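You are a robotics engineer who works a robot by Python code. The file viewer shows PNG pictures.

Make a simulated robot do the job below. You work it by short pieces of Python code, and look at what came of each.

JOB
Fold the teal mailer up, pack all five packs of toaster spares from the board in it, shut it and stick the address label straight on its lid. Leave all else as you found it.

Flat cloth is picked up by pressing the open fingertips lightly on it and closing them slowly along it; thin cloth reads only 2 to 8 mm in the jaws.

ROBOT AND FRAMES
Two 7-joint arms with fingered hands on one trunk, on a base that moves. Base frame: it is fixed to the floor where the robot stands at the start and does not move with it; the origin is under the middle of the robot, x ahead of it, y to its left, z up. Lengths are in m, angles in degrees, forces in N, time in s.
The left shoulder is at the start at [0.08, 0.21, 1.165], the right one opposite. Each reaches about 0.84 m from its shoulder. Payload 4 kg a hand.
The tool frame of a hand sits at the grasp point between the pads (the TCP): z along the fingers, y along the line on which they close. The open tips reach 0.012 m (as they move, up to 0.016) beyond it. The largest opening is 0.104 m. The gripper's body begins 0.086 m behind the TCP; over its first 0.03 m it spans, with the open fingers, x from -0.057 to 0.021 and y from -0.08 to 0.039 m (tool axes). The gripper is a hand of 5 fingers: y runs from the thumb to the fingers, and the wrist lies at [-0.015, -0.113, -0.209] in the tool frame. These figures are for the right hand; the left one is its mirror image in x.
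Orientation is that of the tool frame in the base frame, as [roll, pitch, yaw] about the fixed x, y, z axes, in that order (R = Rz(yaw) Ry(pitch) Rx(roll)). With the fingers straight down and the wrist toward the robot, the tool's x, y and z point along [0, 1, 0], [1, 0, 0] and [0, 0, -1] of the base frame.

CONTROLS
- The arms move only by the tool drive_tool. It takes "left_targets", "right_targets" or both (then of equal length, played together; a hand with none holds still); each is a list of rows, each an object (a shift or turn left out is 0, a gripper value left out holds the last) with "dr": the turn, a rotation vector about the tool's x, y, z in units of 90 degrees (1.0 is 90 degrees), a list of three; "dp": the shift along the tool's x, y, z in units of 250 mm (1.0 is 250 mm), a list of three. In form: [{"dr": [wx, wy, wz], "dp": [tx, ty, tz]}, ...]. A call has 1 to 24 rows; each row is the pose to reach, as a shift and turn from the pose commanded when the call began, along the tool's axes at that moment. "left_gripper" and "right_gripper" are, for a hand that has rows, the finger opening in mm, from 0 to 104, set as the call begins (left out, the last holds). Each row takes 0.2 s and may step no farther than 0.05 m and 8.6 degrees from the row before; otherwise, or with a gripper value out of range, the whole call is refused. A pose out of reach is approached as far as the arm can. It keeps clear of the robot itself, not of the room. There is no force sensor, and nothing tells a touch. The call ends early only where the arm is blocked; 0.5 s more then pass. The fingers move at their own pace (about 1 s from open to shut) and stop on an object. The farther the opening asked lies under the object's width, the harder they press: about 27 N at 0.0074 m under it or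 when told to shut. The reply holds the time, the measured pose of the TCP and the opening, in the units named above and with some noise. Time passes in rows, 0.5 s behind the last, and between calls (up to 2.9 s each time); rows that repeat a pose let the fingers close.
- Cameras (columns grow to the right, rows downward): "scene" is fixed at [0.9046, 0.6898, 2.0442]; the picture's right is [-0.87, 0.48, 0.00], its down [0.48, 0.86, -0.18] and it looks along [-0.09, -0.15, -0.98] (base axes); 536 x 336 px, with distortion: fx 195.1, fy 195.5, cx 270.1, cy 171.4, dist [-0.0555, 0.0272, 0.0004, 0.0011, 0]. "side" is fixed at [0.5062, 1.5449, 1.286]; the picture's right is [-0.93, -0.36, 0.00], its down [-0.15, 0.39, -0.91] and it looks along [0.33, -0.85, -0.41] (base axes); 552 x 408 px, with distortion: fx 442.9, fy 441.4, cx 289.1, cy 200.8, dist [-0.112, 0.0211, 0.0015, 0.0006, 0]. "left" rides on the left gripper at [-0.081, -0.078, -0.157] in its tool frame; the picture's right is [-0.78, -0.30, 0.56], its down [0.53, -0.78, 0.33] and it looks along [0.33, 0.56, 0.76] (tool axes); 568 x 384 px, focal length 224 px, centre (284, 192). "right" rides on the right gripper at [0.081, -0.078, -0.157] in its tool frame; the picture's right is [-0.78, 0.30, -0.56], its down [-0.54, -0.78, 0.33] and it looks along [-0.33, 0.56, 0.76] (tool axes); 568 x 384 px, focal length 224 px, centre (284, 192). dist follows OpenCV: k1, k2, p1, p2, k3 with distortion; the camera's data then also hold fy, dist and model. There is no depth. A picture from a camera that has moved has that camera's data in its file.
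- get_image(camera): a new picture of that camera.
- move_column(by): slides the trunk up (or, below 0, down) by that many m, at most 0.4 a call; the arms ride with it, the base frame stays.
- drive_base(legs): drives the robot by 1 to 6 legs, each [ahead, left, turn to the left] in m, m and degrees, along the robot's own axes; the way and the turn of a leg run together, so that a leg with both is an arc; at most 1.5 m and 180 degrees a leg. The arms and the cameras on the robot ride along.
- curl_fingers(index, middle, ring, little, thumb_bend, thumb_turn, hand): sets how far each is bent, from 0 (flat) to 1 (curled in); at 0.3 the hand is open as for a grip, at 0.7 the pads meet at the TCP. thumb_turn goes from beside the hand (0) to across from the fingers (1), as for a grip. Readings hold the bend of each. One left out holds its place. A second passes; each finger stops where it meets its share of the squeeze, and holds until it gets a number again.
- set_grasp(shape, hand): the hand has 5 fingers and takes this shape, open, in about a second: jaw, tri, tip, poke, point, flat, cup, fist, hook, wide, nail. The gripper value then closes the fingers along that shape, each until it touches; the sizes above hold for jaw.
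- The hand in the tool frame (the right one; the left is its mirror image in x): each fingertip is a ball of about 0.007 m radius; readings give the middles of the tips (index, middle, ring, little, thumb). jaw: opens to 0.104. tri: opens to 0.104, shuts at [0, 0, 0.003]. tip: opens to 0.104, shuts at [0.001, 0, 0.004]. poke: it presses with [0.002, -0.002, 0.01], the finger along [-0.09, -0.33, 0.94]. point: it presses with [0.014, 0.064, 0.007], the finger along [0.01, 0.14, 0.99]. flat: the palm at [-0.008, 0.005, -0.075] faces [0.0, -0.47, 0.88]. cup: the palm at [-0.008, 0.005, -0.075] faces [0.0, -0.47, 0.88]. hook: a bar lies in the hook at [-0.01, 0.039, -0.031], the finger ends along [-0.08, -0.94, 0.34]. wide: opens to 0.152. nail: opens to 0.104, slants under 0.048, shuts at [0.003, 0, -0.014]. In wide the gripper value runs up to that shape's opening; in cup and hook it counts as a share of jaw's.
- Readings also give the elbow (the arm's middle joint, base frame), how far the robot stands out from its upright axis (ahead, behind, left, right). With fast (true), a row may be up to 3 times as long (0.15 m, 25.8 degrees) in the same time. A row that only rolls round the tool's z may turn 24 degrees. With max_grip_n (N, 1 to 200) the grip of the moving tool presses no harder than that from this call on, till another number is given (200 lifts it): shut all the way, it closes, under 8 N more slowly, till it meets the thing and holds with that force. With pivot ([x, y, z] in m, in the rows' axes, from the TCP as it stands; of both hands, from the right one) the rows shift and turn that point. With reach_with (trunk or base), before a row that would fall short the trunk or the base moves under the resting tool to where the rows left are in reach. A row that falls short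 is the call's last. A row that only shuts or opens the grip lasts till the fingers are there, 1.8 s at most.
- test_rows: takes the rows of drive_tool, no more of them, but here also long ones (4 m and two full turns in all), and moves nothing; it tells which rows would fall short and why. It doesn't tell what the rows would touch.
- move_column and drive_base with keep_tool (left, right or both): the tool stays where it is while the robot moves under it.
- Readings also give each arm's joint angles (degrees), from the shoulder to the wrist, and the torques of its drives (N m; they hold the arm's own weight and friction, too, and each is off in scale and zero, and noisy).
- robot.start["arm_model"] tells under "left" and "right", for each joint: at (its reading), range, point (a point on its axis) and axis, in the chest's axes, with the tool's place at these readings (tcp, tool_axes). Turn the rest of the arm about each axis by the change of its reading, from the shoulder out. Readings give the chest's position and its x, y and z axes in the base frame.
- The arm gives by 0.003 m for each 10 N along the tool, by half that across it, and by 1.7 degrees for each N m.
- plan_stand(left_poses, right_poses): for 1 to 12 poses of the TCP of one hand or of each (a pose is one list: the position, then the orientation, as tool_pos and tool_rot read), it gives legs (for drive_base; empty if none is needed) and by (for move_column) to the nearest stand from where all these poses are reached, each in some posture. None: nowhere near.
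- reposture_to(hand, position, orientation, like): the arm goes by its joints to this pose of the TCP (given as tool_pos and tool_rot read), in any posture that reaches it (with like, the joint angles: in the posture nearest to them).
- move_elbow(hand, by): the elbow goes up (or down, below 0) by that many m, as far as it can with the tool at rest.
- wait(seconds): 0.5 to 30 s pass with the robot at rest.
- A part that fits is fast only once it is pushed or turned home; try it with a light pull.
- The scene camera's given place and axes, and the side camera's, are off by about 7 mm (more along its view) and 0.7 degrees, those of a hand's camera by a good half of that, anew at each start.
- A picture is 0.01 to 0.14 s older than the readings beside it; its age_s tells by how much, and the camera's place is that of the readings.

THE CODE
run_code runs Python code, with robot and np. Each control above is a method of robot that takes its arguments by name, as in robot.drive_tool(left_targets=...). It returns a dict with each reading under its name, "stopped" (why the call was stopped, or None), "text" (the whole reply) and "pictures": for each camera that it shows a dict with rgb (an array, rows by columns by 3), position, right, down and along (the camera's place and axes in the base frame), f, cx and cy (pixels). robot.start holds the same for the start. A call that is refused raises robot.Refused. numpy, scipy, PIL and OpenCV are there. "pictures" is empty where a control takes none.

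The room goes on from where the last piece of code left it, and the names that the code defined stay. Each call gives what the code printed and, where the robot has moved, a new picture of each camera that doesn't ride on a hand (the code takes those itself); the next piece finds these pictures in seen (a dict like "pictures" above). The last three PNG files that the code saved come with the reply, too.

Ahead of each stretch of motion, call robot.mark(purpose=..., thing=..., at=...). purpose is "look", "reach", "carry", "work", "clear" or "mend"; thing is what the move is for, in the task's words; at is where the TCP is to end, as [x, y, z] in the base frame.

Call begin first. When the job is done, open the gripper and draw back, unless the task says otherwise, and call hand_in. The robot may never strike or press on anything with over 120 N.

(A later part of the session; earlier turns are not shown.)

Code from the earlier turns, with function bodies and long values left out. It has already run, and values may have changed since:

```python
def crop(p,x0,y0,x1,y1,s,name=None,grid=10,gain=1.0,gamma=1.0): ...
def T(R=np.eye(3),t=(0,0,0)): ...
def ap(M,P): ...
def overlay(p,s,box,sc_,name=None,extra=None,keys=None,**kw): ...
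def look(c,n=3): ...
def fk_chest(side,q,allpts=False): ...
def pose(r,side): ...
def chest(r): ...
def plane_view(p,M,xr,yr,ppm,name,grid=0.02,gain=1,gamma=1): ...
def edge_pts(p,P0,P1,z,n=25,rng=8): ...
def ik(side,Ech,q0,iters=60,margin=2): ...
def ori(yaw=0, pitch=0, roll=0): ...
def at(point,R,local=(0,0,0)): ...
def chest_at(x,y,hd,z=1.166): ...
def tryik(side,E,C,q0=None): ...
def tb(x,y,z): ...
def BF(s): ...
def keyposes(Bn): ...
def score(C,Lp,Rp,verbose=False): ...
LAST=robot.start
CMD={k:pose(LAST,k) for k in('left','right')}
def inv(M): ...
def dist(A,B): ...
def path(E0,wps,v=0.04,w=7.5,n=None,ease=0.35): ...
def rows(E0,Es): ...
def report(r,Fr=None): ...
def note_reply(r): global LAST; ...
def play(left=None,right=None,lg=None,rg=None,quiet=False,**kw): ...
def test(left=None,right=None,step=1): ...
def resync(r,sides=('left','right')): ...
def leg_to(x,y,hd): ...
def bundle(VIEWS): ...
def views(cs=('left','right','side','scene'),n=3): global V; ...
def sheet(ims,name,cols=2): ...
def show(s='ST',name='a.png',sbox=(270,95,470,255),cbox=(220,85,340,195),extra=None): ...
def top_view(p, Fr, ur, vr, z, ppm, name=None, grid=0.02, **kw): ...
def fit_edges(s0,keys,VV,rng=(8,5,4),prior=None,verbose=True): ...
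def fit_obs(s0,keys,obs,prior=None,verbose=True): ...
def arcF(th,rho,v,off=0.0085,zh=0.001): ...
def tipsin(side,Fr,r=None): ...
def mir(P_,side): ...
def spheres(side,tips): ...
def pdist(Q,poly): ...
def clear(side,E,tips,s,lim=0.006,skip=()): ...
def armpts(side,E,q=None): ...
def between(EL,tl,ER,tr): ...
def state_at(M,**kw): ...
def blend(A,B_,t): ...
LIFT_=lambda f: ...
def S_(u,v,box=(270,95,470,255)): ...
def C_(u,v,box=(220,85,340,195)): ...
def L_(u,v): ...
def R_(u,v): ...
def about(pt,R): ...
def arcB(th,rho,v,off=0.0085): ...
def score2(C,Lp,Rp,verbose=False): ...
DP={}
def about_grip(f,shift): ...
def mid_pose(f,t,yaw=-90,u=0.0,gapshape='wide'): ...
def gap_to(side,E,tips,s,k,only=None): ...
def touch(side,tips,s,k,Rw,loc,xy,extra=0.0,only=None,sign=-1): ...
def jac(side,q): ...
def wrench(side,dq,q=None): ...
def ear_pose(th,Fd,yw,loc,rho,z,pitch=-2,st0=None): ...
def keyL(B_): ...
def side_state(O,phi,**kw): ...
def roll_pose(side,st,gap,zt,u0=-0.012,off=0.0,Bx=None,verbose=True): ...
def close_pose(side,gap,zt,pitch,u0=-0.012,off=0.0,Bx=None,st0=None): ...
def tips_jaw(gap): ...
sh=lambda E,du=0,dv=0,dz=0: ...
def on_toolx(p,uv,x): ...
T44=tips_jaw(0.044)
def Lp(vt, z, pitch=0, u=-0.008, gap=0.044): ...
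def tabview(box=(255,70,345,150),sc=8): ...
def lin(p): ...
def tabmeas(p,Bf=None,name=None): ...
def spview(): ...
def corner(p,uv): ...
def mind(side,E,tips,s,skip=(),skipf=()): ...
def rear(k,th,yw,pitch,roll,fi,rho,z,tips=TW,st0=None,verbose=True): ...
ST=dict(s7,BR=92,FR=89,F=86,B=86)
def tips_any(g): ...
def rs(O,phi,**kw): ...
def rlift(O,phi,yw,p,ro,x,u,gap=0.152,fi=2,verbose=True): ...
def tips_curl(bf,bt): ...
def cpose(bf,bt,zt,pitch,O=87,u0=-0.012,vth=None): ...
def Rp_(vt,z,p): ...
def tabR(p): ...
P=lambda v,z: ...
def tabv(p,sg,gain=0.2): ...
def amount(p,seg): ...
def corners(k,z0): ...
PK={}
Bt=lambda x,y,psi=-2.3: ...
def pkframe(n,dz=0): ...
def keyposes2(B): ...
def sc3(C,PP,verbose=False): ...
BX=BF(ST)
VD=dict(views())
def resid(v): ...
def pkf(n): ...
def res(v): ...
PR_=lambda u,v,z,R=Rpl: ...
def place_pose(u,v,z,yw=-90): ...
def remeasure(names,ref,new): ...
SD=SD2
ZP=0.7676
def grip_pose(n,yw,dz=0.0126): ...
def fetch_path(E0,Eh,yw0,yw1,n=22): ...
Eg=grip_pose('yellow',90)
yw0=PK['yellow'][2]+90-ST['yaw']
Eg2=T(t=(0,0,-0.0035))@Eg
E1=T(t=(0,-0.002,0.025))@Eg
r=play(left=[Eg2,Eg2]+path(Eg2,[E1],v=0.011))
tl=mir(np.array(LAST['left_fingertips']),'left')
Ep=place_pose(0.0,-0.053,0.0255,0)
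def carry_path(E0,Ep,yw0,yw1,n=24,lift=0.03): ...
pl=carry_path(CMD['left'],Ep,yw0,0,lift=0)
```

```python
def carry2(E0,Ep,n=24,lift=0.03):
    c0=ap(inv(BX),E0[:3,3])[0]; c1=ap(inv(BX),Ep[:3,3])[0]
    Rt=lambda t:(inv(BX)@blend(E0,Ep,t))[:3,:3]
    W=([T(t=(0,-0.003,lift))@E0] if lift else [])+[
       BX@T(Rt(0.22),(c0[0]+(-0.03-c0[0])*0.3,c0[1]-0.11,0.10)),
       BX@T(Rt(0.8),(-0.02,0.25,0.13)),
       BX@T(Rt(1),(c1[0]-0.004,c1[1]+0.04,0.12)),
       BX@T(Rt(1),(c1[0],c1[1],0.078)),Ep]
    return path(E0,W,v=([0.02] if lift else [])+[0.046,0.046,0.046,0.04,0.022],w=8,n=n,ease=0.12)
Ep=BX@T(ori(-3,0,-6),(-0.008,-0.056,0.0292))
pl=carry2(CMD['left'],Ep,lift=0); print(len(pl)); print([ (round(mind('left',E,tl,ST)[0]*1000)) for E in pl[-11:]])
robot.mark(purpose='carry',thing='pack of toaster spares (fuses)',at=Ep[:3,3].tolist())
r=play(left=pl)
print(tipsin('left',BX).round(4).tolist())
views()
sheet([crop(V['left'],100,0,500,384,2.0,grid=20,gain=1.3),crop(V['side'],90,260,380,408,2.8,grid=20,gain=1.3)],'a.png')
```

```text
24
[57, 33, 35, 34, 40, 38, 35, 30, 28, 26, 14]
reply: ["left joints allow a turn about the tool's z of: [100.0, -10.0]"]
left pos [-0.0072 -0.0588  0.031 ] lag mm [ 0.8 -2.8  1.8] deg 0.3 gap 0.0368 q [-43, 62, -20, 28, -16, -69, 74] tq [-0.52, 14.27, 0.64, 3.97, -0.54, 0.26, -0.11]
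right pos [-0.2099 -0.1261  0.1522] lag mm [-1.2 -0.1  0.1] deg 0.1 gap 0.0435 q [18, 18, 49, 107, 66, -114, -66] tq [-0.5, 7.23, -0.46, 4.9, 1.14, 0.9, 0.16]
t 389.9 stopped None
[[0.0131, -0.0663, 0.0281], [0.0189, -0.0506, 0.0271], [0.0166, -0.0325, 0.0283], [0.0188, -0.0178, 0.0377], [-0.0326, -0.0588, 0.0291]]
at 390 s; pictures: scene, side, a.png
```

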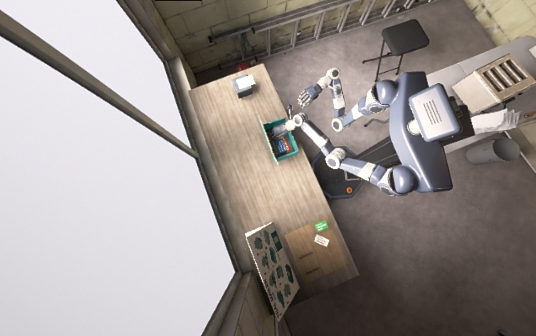

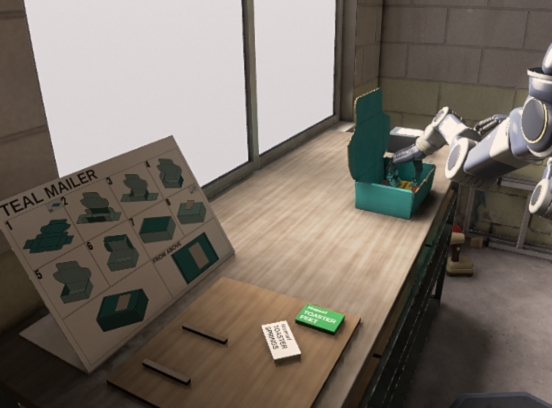

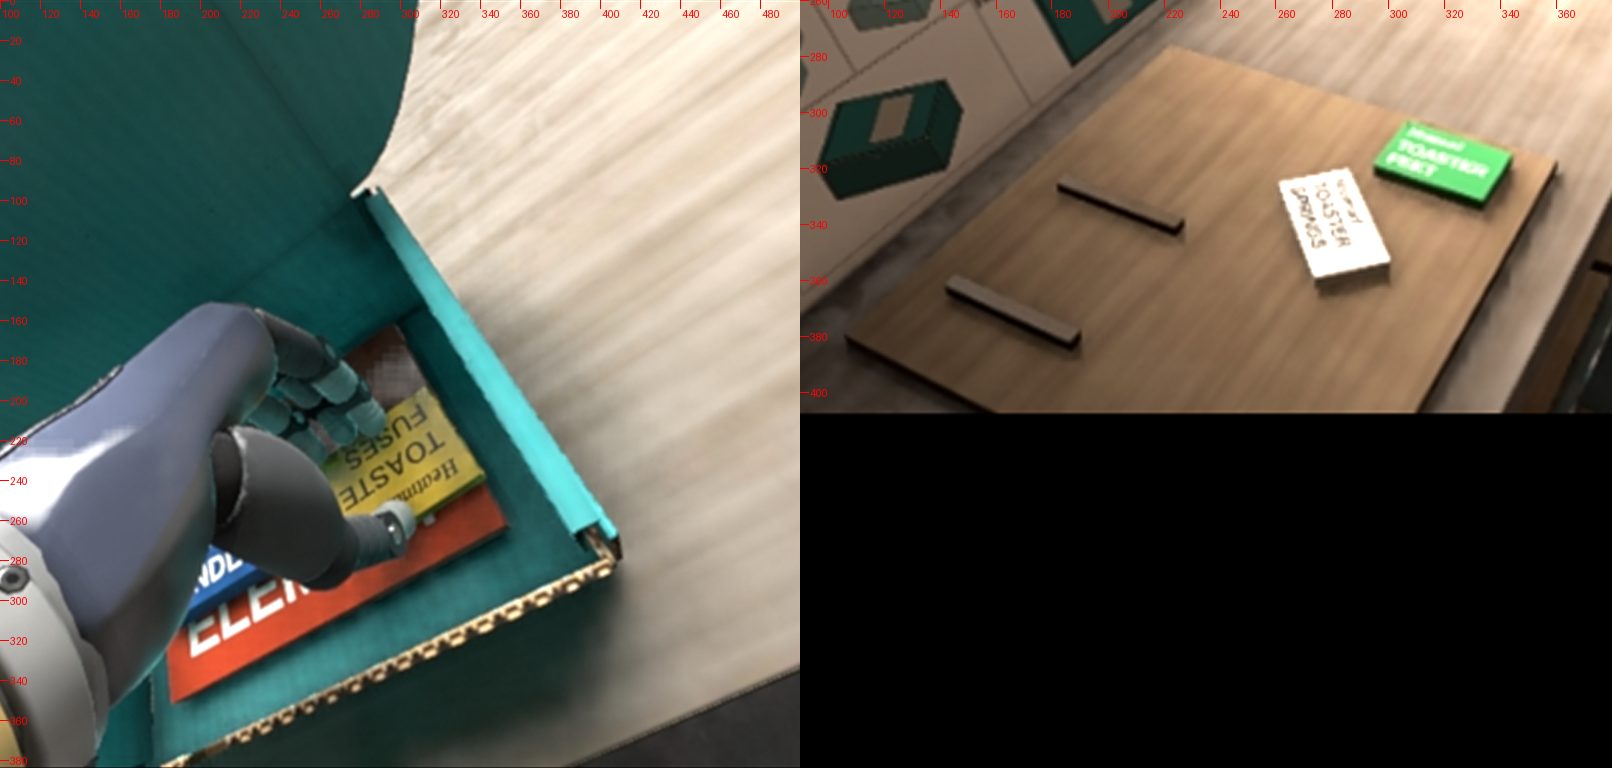

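```python
def grip_pose(n,yw,dz=0.0103): return pkf(n)@T(ori(yw,1.5),(0,0,ZP+dz))@T(t=(-0.003,0.0008,0))
def fetch2(E0,Eh,n=22):
    c0=ap(inv(BX),E0[:3,3])[0]; c1=ap(inv(BX),Eh[:3,3])[0]; Rt=lambda t:(inv(BX)@blend(E0,Eh,t))[:3,:3]
    W=[BX@T(Rt(0),(c0[0],c0[1],0.078)),BX@T(Rt(0),(c0[0]-0.004,c0[1]+0.03,0.118)),BX@T(Rt(0.2),(-0.02,0.25,0.13)),
       BX@T(Rt(0.8),(c1[0]+(-0.03-c1[0])*0.3,c1[1]-0.13,0.10)),Eh]
    return path(E0,W,v=[0.028,0.04,0.047,0.047,0.045],w=8,n=n,ease=0.15)
SD2=look('side',8); dd=remeasure(['green','white'],SD,SD2)
Eg=grip_pose('white',90); Eh=T(t=(0,-0.008,0.04))@Eg
pl=fetch2(CMD['left'],Eh); print(len(pl)); print([ (round(mind('left',E,tl,ST)[0]*1000)) for E in pl[:11]])
robot.mark(purpose='reach',thing='pack of toaster spares (springs)',at=Eg[:3,3].tolist())
r=play(left=pl)
views()
ex=np.vstack([corners(PK[n],ZP)[:4] for n in ('green','white')])
sheet([overlay(V['left'],None,(200,100,568,384),2.4,grid=20,gain=1.2,extra=ex),crop(V['scene'],250,105,310,170,10,grid=20)],'a.png')
```

```text
green [0.01 0.03 0.03] 0.007
white [ 0.   -0.    0.04] 0.006
22
[27, 28, 31, 36, 39, 42, 34, 35, 36, 56, 90]
reply: ["left joints allow a turn about the tool's z of: [220.0, -180.0]"]
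left pos [-0.0101  0.6803  0.0569] lag mm [ 1.5 -1.4 -0.5] deg 0.4 gap 0.0373 q [30, 13, 13, 110, -14, -85, 15] tq [-0.95, 6.3, 0.11, 5.37, -0.41, 0.86, -0.1]
right pos [-0.2077 -0.1249  0.1501] lag mm [ 1.   1.2 -2. ] deg 0.1 gap 0.0435 q [18, 18, 49, 107, 66, -113, -66] tq [-0.34, 7.07, -0.42, 5.25, 1.21, 0.73, 0.19]
t 394.9 stopped None
at 395 s; pictures: scene, side, a.png
```

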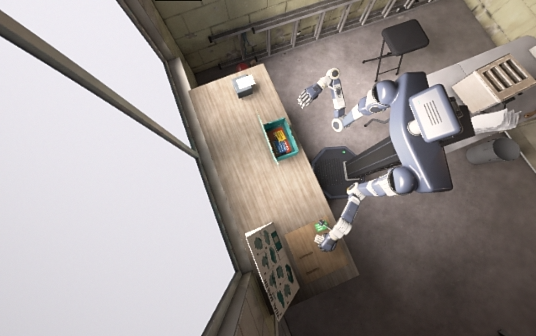

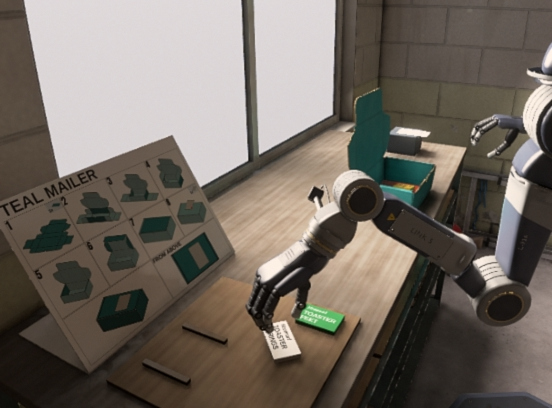

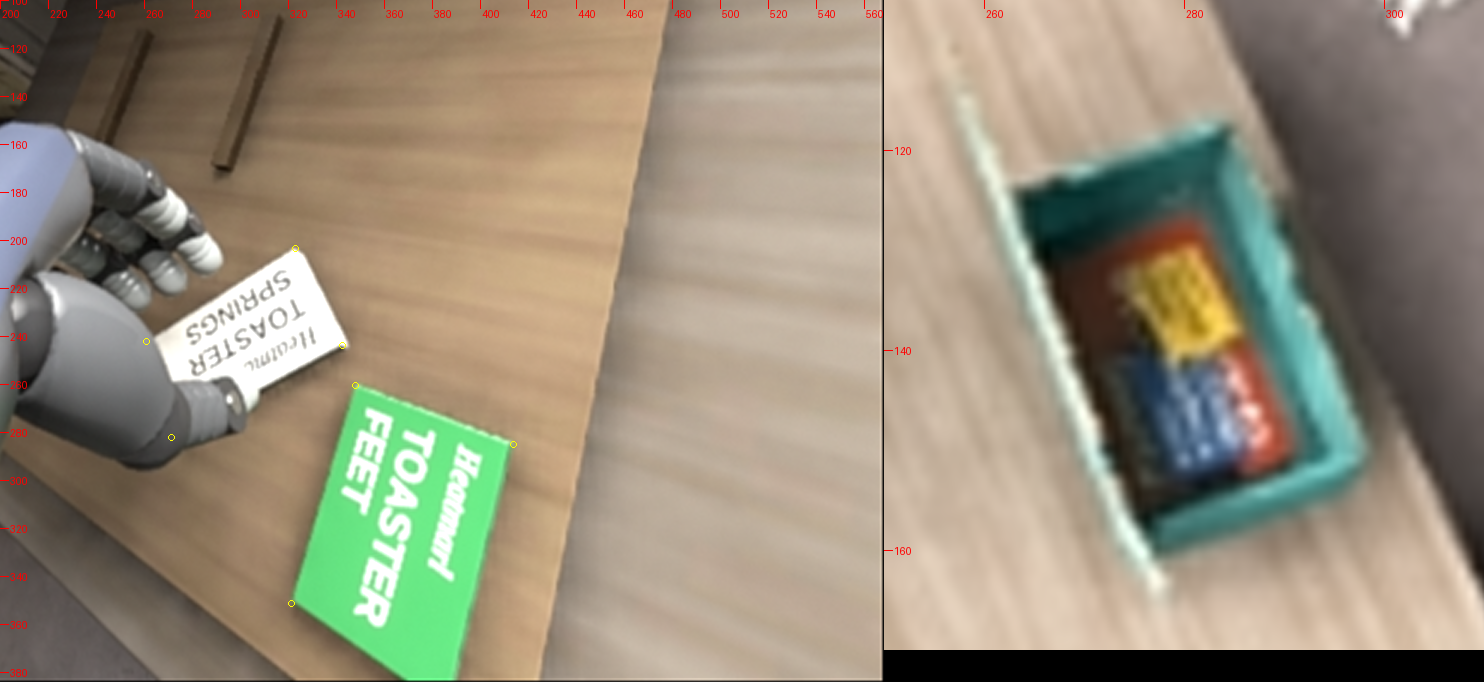

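```python
pl=path(CMD['left'],[T(t=(0,0,0.018))@Eg,Eg],v=[0.012,0.009])
r=play(left=pl,lg=58); print(tipsin('left',pkf('white')).round(4).tolist())
r=play(left=[Eg],lg=30,max_grip_n=8)
print(tipsin('left',pkf('white')).round(4).tolist())
views(('left','side'))
sheet([crop(V['left'],200,120,400,340,4,grid=20,gain=1.2),crop(V['side'],210,270,370,390,5,grid=20,gain=1.4)],'a.png')
```

```text
reply: ["left joints allow a turn about the tool's z of: [220.0, -180.0]"]
left pos [-0.0124  0.6875  0.0206] lag mm [ 0.3 -2.1  3.2] deg 0.3 gap 0.0575 q [31, 9, 14, 106, -13, -77, 16] tq [-0.1, 4.5, 0.86, 3.11, -0.17, 0.25, -0.27]
right pos [-0.208  -0.1248  0.1505] lag mm [ 0.7  1.2 -1.6] deg 0.1 gap 0.0435 q [18, 18, 49, 107, 66, -113, -66] tq [-0.41, 6.68, -0.43, 5.0, 1.16, 0.89, 0.15]
t 396.1 stopped None
[[0.0113, 0.0351, 0.778], [-0.0054, 0.0358, 0.7789], [-0.0233, 0.0351, 0.782], [-0.0372, 0.0382, 0.7937], [0.0049, -0.0371, 0.777]]
reply: ["left joints allow a turn about the tool's z of: [220.0, -180.0]"]
left pos [-0.013   0.6886  0.0193] lag mm [-0.3 -1.1  1.9] deg 0.6 gap 0.0408 q [31, 9, 14, 106, -13, -78, 16] tq [-0.52, 4.61, 0.92, 3.67, -0.33, 0.78, -0.12]
right pos [-0.2079 -0.125   0.1502] lag mm [ 0.9  1.  -1.9] deg 0.2 gap 0.0435 q [18, 18, 49, 107, 66, -113, -66] tq [-0.38, 7.5, -0.37, 5.37, 1.22, 0.74, 0.21]
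t 397.3 stopped None
[[0.0096, 0.0248, 0.7762], [-0.0074, 0.0233, 0.7773], [-0.0248, 0.0217, 0.7802], [-0.0389, 0.0225, 0.7923], [0.0036, -0.032, 0.7758]]
at 397 s; pictures: scene, side, a.png
```

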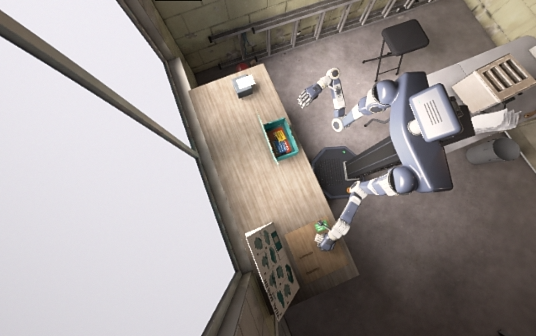

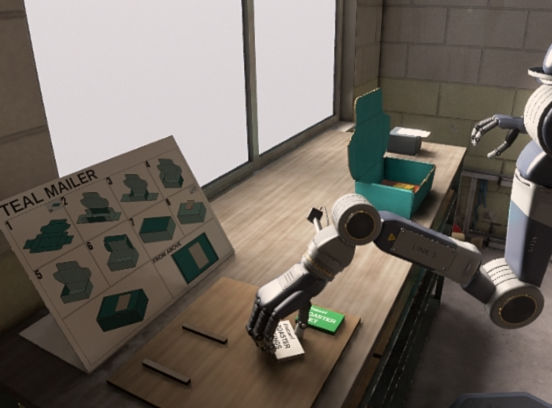

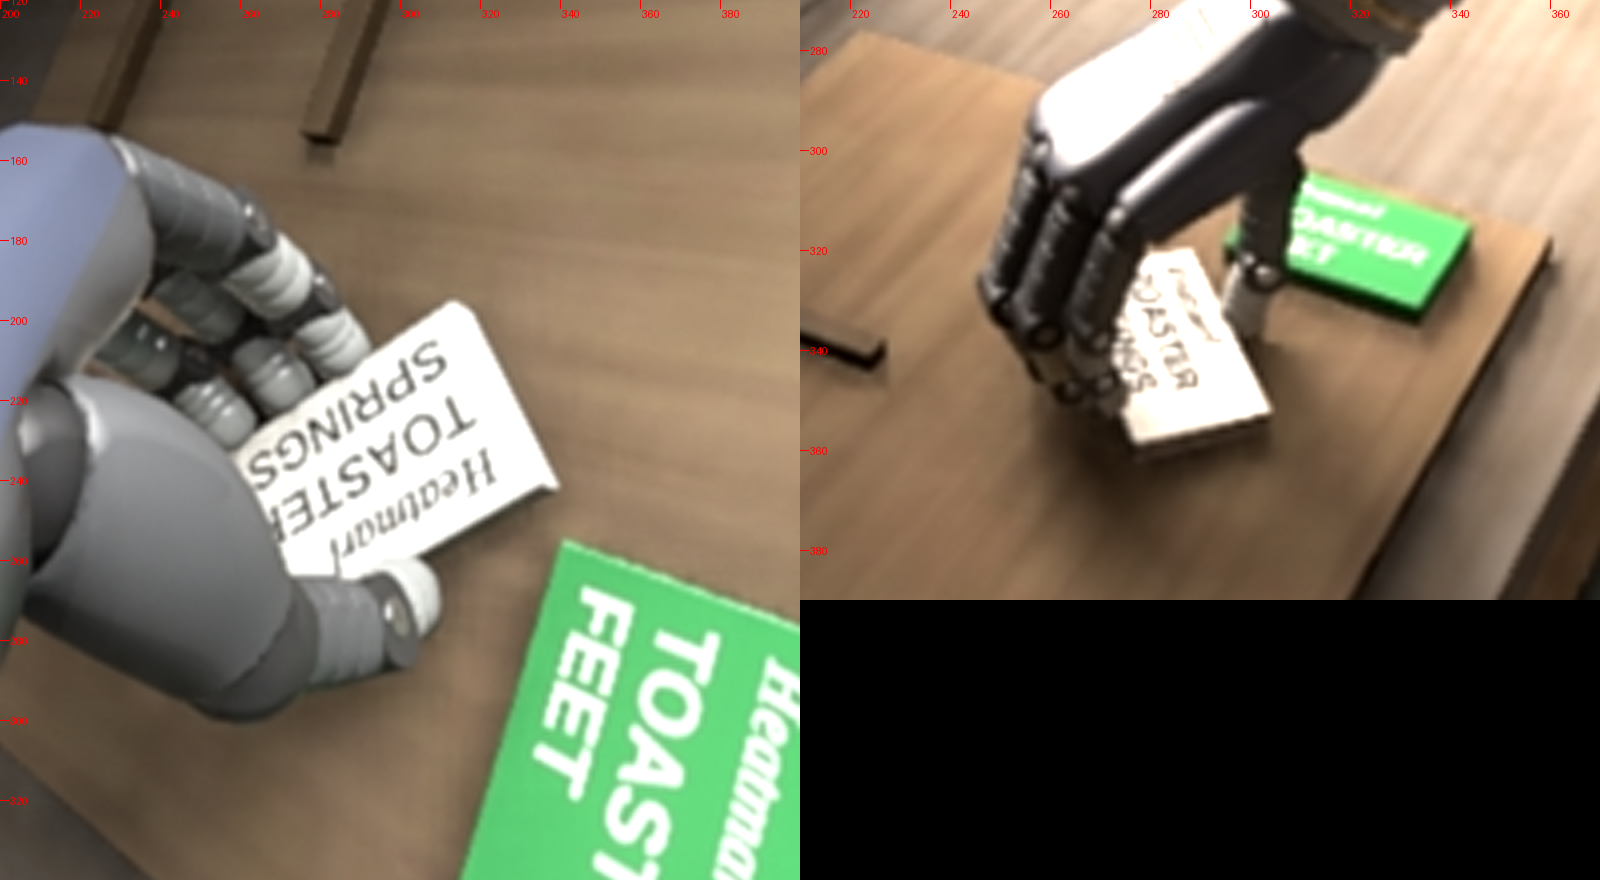

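```python
tl=mir(np.array(LAST['left_fingertips']),'left')
Ep=BX@T(ori(0,1.5),(0.005,0.035,0.0388))
pl=carry2(CMD['left'],Ep,lift=0.03,n=23); print(len(pl)); print([ (round(mind('left',E,tl,ST)[0]*1000)) for E in pl[-11:]])
robot.mark(purpose='carry',thing='pack of toaster spares (springs)',at=Ep[:3,3].tolist())
r=play(left=pl)
print(tipsin('left',BX).round(4).tolist())
views()
sheet([crop(V['left'],150,40,550,384,2.2,grid=20,gain=1.3),crop(V['side'],90,260,380,408,2.6,grid=20,gain=1.3)],'a.png')
```

```text
23
[114, 78, 48, 28, 28, 29, 25, 21, 19, 17, 16]
reply: ["left joints allow a turn about the tool's z of: [130.0, -40.0]"]
left pos [0.0053 0.0323 0.0458] lag mm [ 0.3 -2.7  7. ] deg 0.5 gap 0.0379 q [-34, 50, -21, 53, -20, -84, 66] tq [-1.74, 8.02, 1.0, 1.58, 0.73, -0.18, -0.1]
right pos [-0.2088 -0.1262  0.1501] lag mm [-0.1 -0.1 -2. ] deg 0.1 gap 0.0435 q [18, 18, 49, 107, 66, -113, -66] tq [-0.5, 6.79, -0.52, 4.87, 1.12, 0.9, 0.15]
t 402.3 stopped None
[[0.0303, 0.0262, 0.0427], [0.0286, 0.0427, 0.0427], [0.0261, 0.0605, 0.0465], [0.0255, 0.0752, 0.0586], [-0.0258, 0.0323, 0.0414]]
at 402 s; pictures: scene, side, a.png
```

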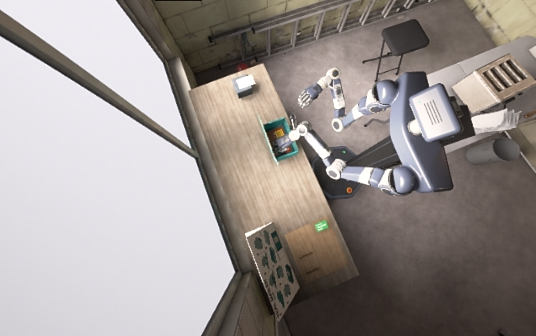

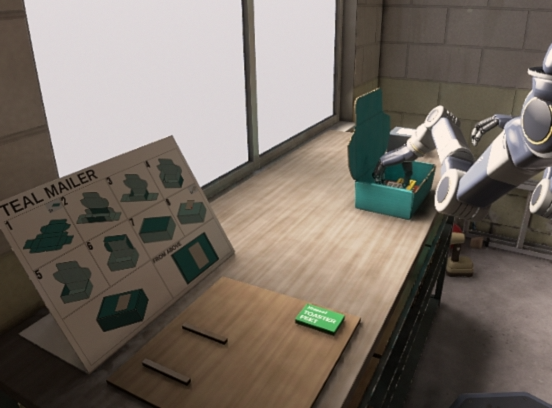

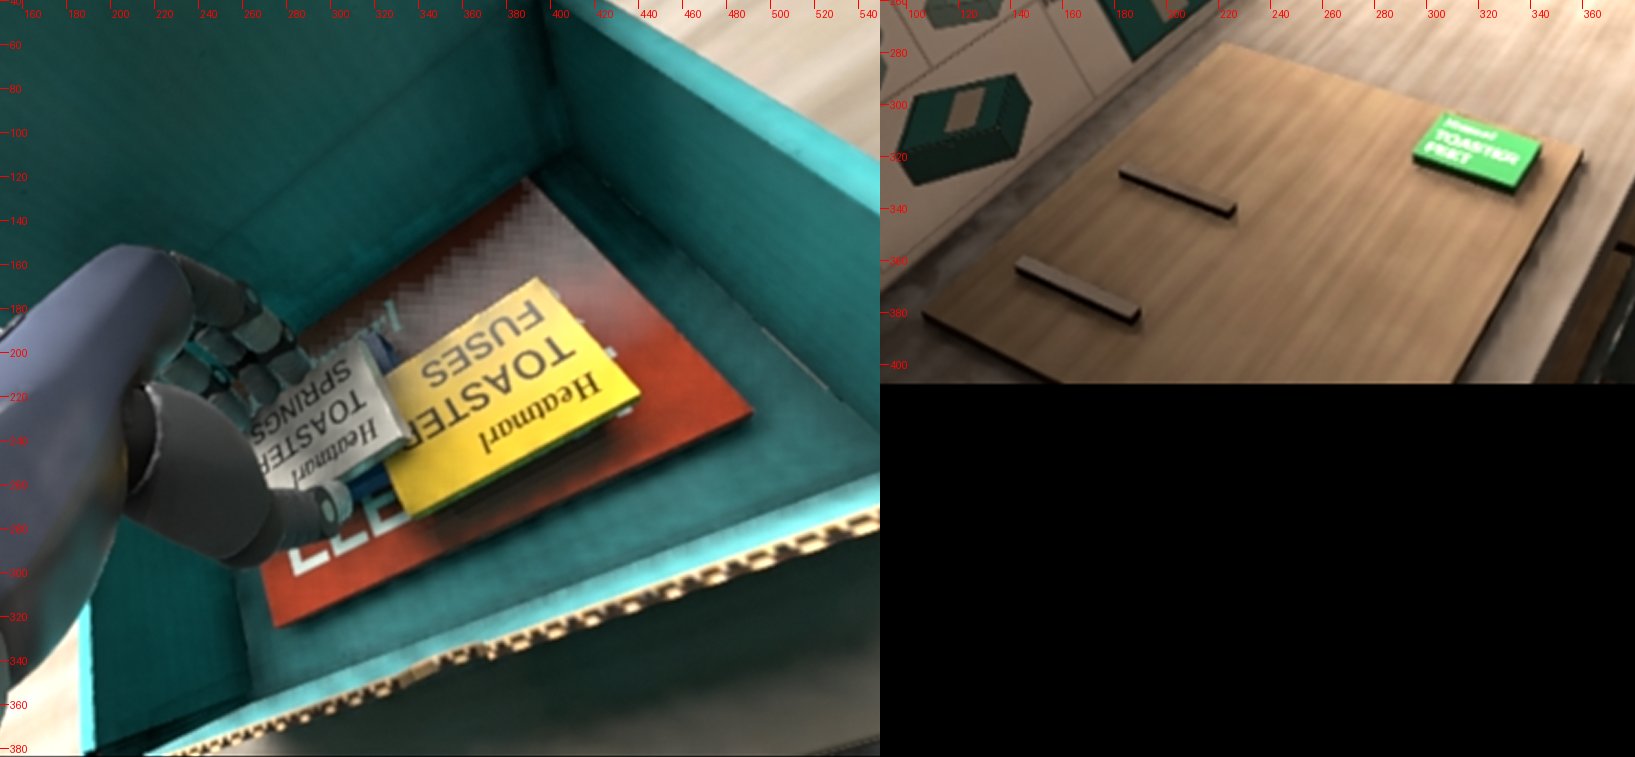

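```python
SD2=look('side',8); dd=remeasure(['green'],SD,SD2)
for n in dd: PK[n][0]+=dd[n][0]/1000; PK[n][1]+=dd[n][1]/1000; PK[n][2]+=dd[n][2]
SD=SD2
def grip_pose(n,yw,dz=0.0118,pit=1.0): return pkf(n)@T(ori(yw,pit),(0,0,ZP+dz))@T(t=(-0.004,0.0008,0))
Eg=grip_pose('green',0); Eh=T(t=(0,-0.008,0.04))@Eg
E1=sh(CMD['left'],0,0,0.007)
pl=[blend(CMD['left'],E1,0.6),E1,E1]+fetch2(E1,Eh,n=20); print(len(pl)); print([ (round(mind('left',E,tips_jaw(0.058),ST)[0]*1000)) for E in pl[:13]])
robot.mark(purpose='reach',thing='pack of toaster spares (feet)',at=Eg[:3,3].tolist())
r=play(left=pl,lg=58)
views()
ex=np.vstack([corners(PK[n],ZP)[:4] for n in ('green',)])
sheet([overlay(V['left'],None,(200,100,568,384),2.4,grid=20,gain=1.2,extra=ex),crop(V['scene'],250,105,310,170,10,grid=20),crop(V['side'],350,150,440,225,8,grid=20,gain=1.4)],'a.png')
```

```text
green [ 0.02 -0.01 -0.  ] 0.005
23
[12, 12, 12, 13, 15, 19, 23, 26, 24, 23, 41, 67, 98]
reply: ["left joints allow a turn about the tool's z of: [50.0, -90.0]"]
left pos [-0.045  0.596  0.059] lag mm [ 2.  -0.5  0.1] deg 0.1 gap 0.0579 q [33, 3, 16, 120, 18, -89, -26] tq [-0.88, 4.47, 0.6, 5.16, 0.25, 0.85, -0.12]
right pos [-0.207  -0.1262  0.1519] lag mm [ 1.7 -0.1 -0.2] deg 0.2 gap 0.0435 q [18, 18, 49, 107, 66, -114, -66] tq [-0.26, 6.96, -0.44, 5.38, 1.19, 0.75, 0.19]
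t 407.3 stopped None
at 407 s; pictures: scene, side, a.png
```

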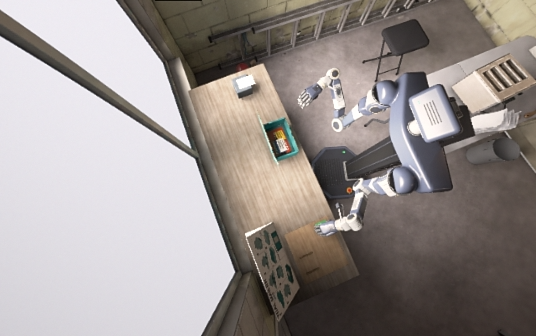

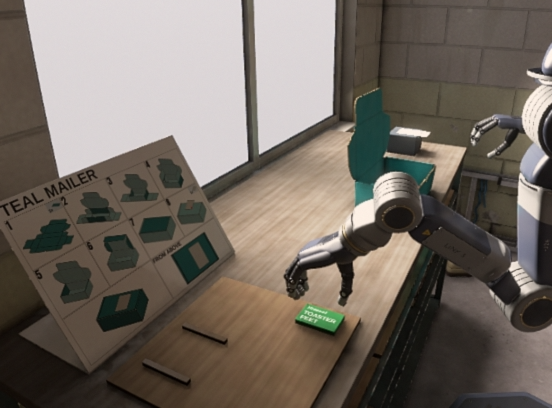

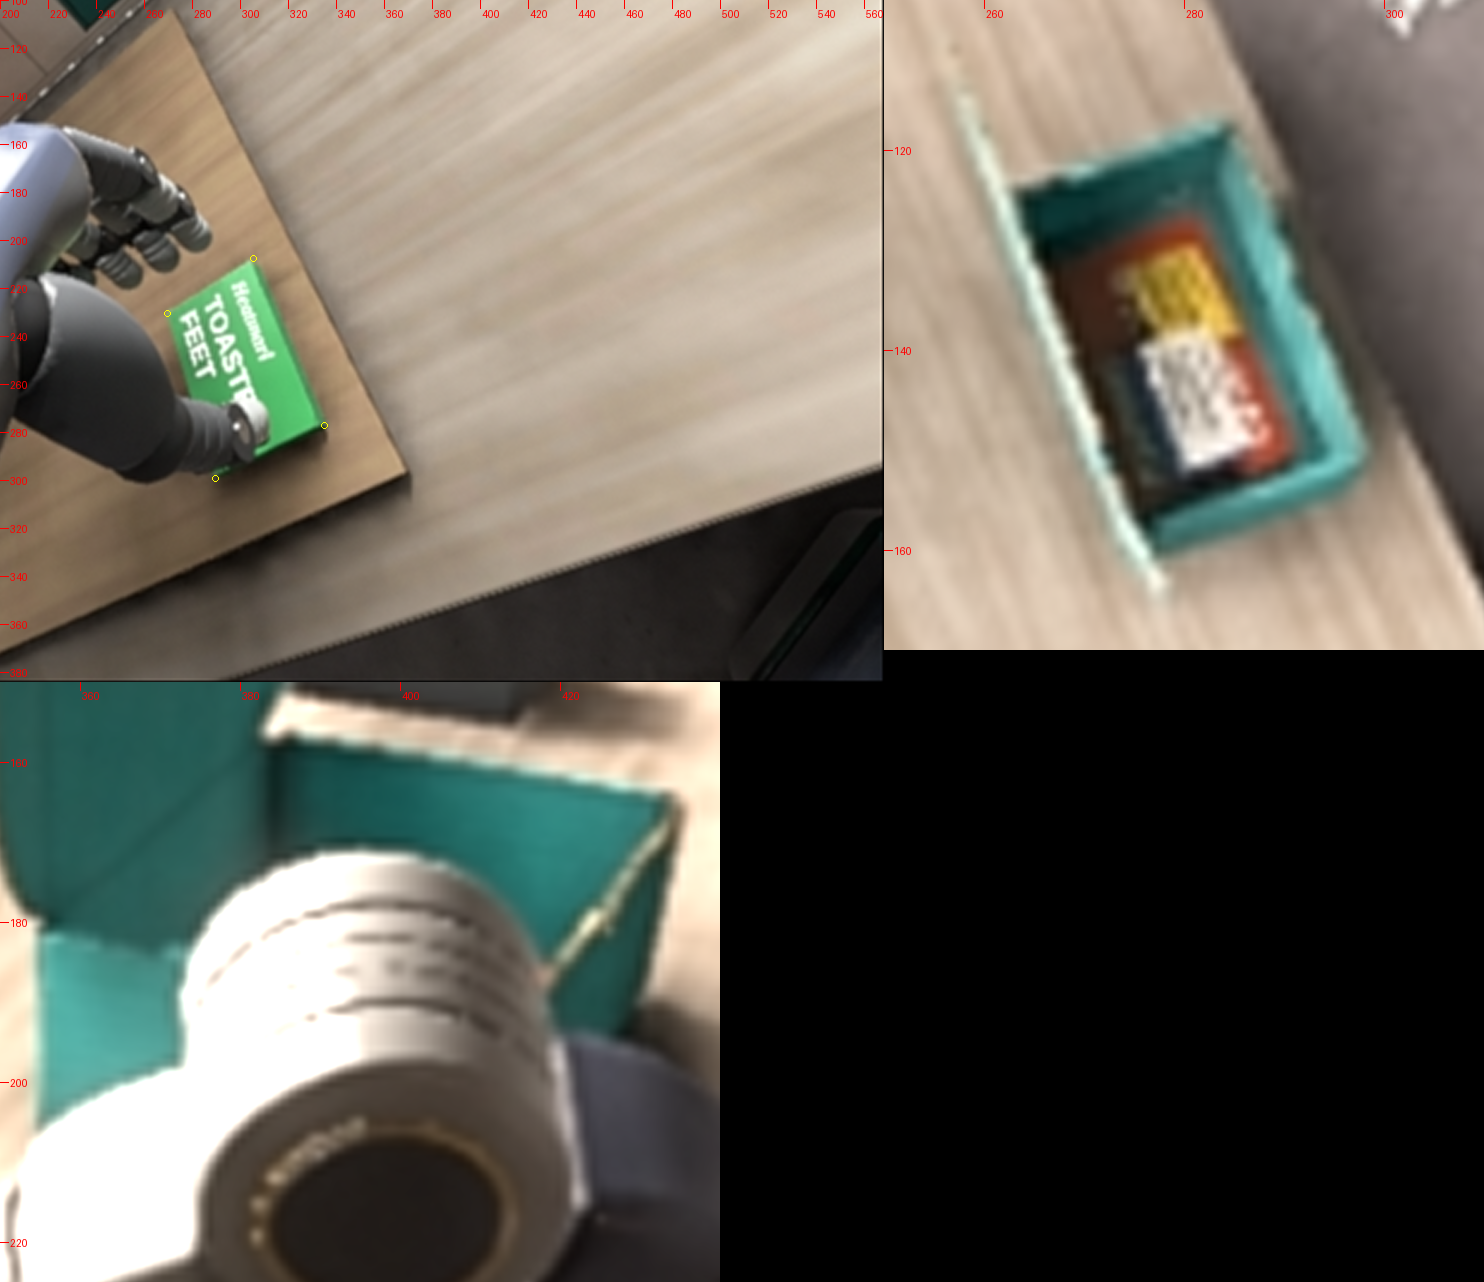

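```python
Eg=grip_pose('green',0,dz=0.0112); 
pl=path(CMD['left'],[T(t=(0,0,0.02))@Eg,Eg],v=[0.010,0.009])
r=play(left=pl,lg=89); print(tipsin('left',pkf('green')).round(4).tolist())
r=play(left=[Eg],lg=60,max_grip_n=8)
print(tipsin('left',pkf('green')).round(4).tolist())
views(('left','side'))
sheet([crop(V['left'],200,120,400,340,4,grid=20,gain=1.2),crop(V['side'],240,250,400,370,5,grid=20,gain=1.4)],'a.png')
```

```text
reply: ["left joints allow a turn about the tool's z of: [60.0, -100.0]"]
left pos [-0.047   0.6044  0.02  ] lag mm [ 1.3 -0.1  1.7] deg 0.1 gap 0.09 q [34, -2, 16, 116, 20, -81, -29] tq [-0.32, 3.49, 0.89, 4.18, 0.18, 0.38, -0.18]
right pos [-0.2074 -0.1266  0.1519] lag mm [ 1.4 -0.5 -0.2] deg 0.2 gap 0.0435 q [18, 18, 49, 107, 66, -114, -66] tq [-0.41, 7.01, -0.33, 5.06, 1.19, 0.82, 0.17]
t 408.7 stopped None
[[0.0529, -0.0093, 0.7775], [0.054, 0.0065, 0.7772], [0.0542, 0.0232, 0.7801], [0.054, 0.0389, 0.7974], [-0.0513, -0.0029, 0.7766]]
reply: ["left joints allow a turn about the tool's z of: [60.0, -100.0]"]
left pos [-0.0472  0.6044  0.0205] lag mm [ 1.1 -0.1  2.2] deg 0.1 gap 0.0691 q [34, -1, 16, 116, 19, -81, -29] tq [-0.66, 3.1, 0.54, 4.13, 0.33, 0.61, -0.22]
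right pos [-0.2074 -0.1266  0.1517] lag mm [ 1.4 -0.5 -0.4] deg 0.2 gap 0.0435 q [18, 18, 49, 107, 66, -113, -66] tq [-0.41, 7.5, -0.51, 5.31, 1.2, 0.76, 0.21]
t 409.4 stopped None
[[0.0414, -0.0098, 0.7777], [0.0415, 0.0068, 0.778], [0.0423, 0.0226, 0.7814], [0.0429, 0.0389, 0.7936], [-0.0444, -0.0041, 0.7782]]
at 409 s; pictures: scene, side, a.png
```

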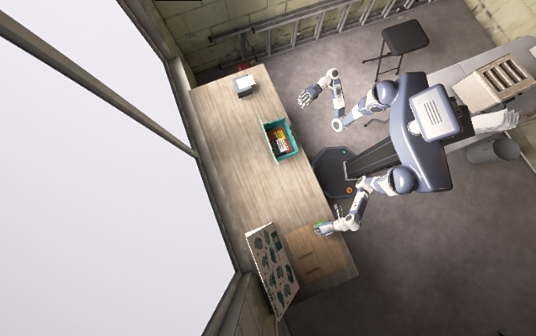

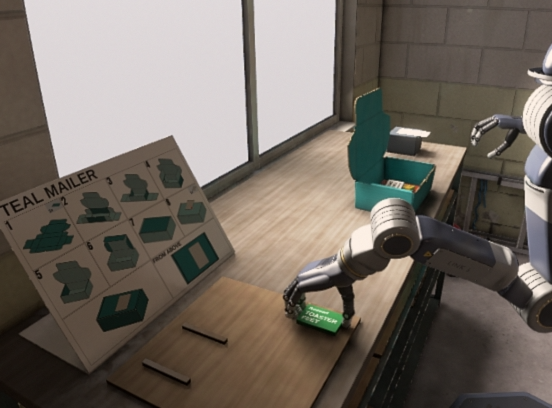

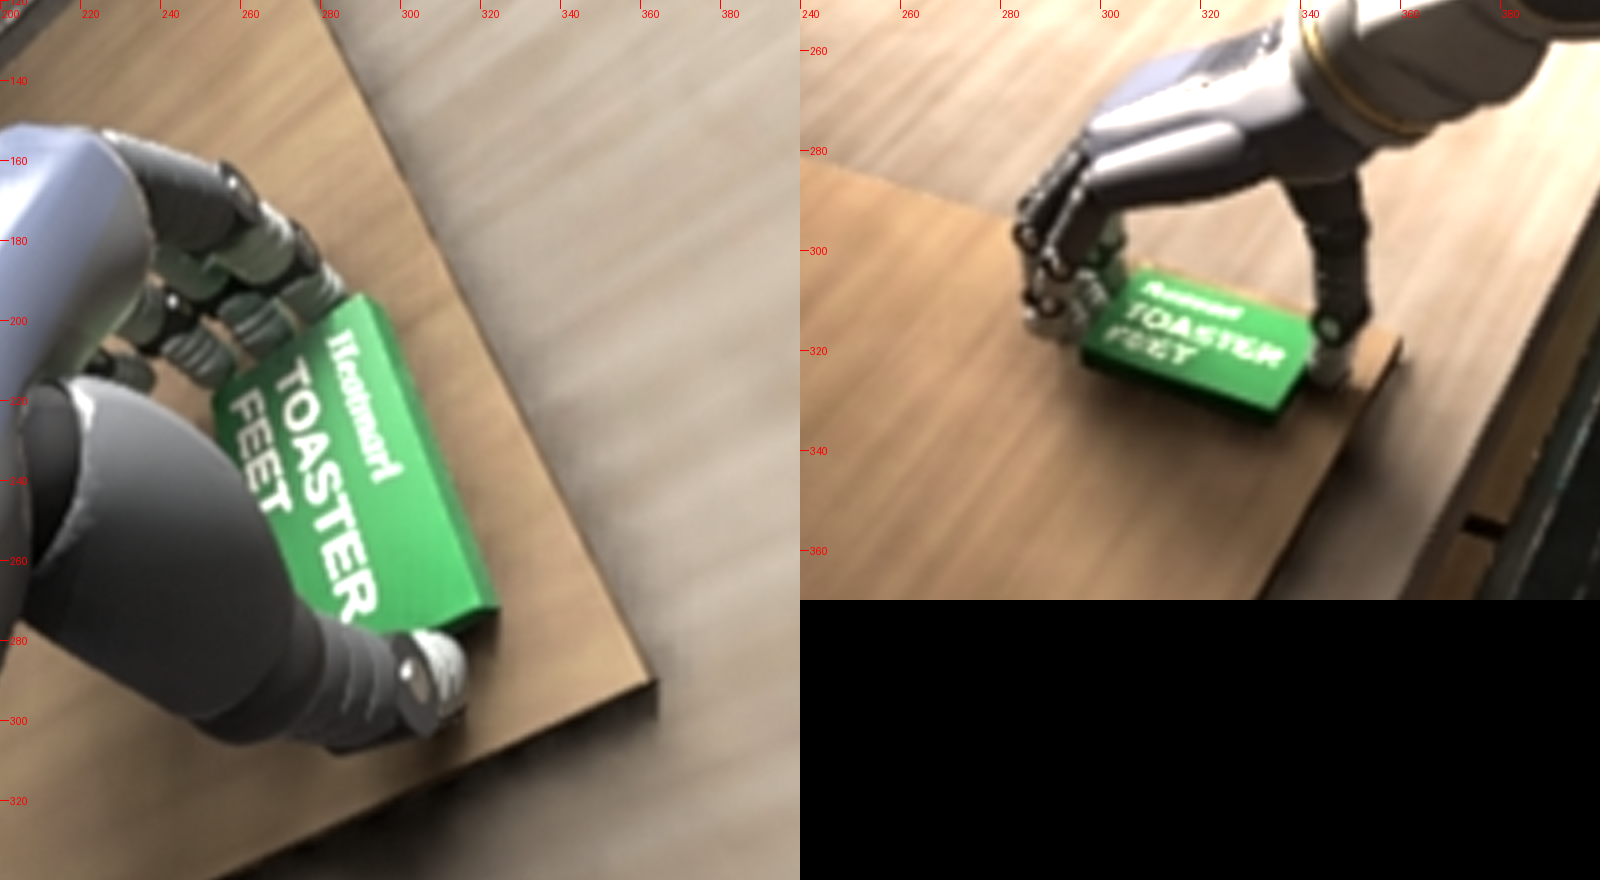

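```python
tl=mir(np.array(LAST['left_fingertips']),'left')
Ep=BX@T(ori(-90,5),(0.002,0.034,0.0515))@T(t=(-0.004,0.001,0))
pl=carry2(CMD['left'],Ep,lift=0.03,n=22); print(len(pl)); print([ (round(mind('left',E,tl,ST)[0]*1000)) for E in pl[-11:]])
robot.mark(purpose='carry',thing='pack of toaster spares (feet)',at=Ep[:3,3].tolist())
r=play(left=pl)
print(tipsin('left',BX).round(4).tolist())
views()
sheet([crop(V['left'],100,0,500,384,2.2,grid=20,gain=1.3),crop(V['side'],90,260,380,408,2.6,grid=20,gain=1.3)],'a.png')
```

```text
22
[91, 66, 42, 33, 37, 41, 26, 18, 26, 28, 27]
reply: ["left joints allow a turn about the tool's z of: [40.0, -140.0]"]
left pos [-0.0019  0.0309  0.0538] lag mm [ 0.1 -2.1  2.2] deg 0.4 gap 0.0688 q [-16, 48, -17, 56, 42, -71, -46] tq [-0.61, 11.62, 1.93, 4.62, 0.12, 0.47, -0.12]
right pos [-0.2091 -0.1259  0.1512] lag mm [-0.3  0.2 -0.9] deg 0.2 gap 0.0435 q [18, 18, 49, 107, 66, -114, -66] tq [-0.36, 7.12, -0.55, 4.98, 1.1, 0.88, 0.16]
t 414.3 stopped None
[[-0.0087, -0.0079, 0.0541], [0.009, -0.0089, 0.0538], [0.0262, -0.009, 0.0573], [0.0407, -0.0044, 0.0692], [-0.0022, 0.0761, 0.0463]]
at 414 s; pictures: scene, side, a.png
```

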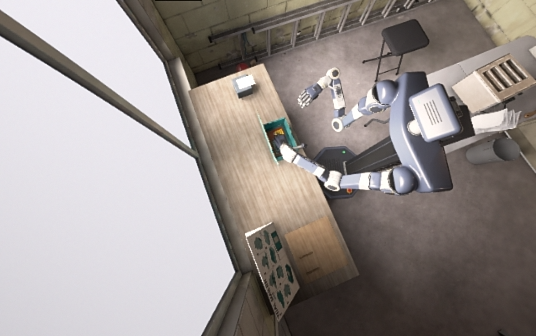

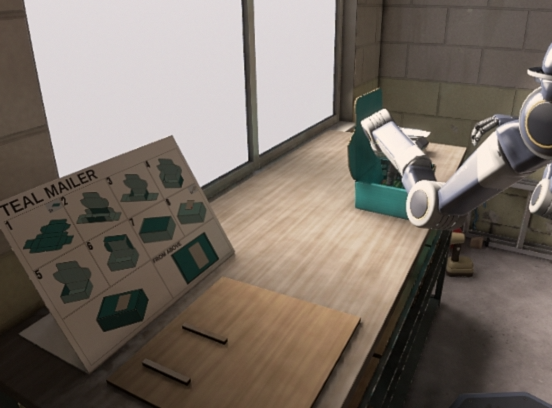

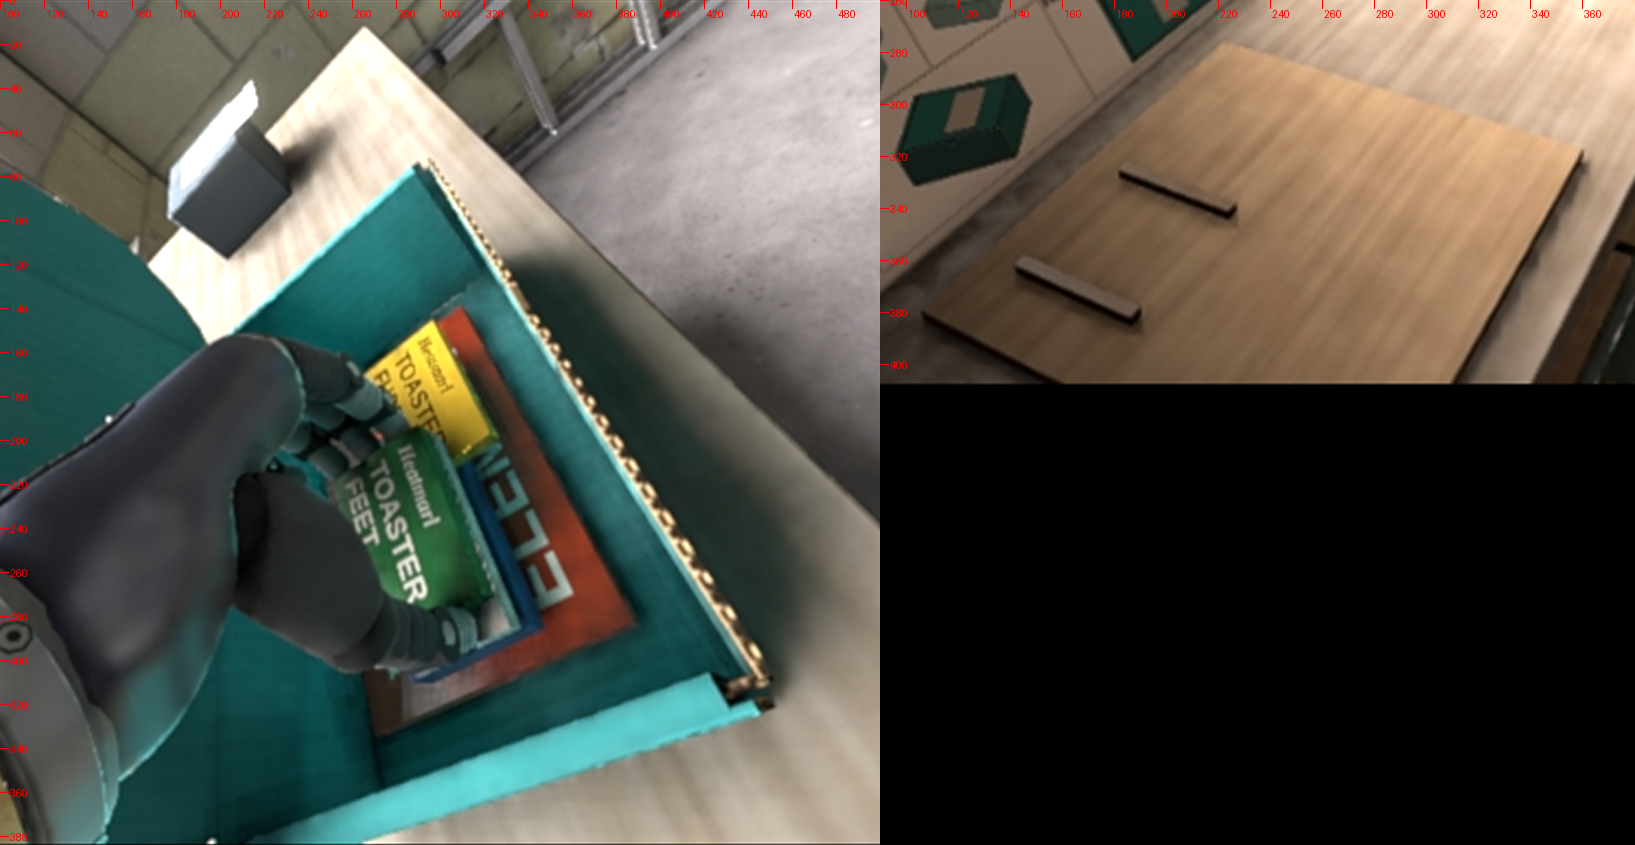

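```python
print(DP)
pR=look('right',8); VD2=VD['right']
sheet([overlay(pR,ST,(180,30,360,210),4.6,grid=20,gain=1.2,keys=['Lid','Tk','WL','WR']),overlay(VD2,ST,(130,35,250,185),5.5,grid=10,gain=1.4,keys=['Lid','Tk','WL','WR'])],'a.png')
```

```text
{'bFL': array([ 0.6361, -0.0759,  0.7603]), 'bBL': array([ 0.7431, -0.0891,  0.7593]), 'tBL': array([ 0.7437, -0.0884,  0.8305]), 'tBR': array([ 0.7299, -0.2014,  0.8319]), 'lFL': array([ 0.6001, -0.0917,  0.8327]), 'lFR': array([ 0.5906, -0.1684,  0.8335]), 'lBL': array([ 0.7156, -0.1072,  0.8324]), 'lBR': array([ 0.7068, -0.1812,  0.8331])}
at 414 s; pictures: a.png
```

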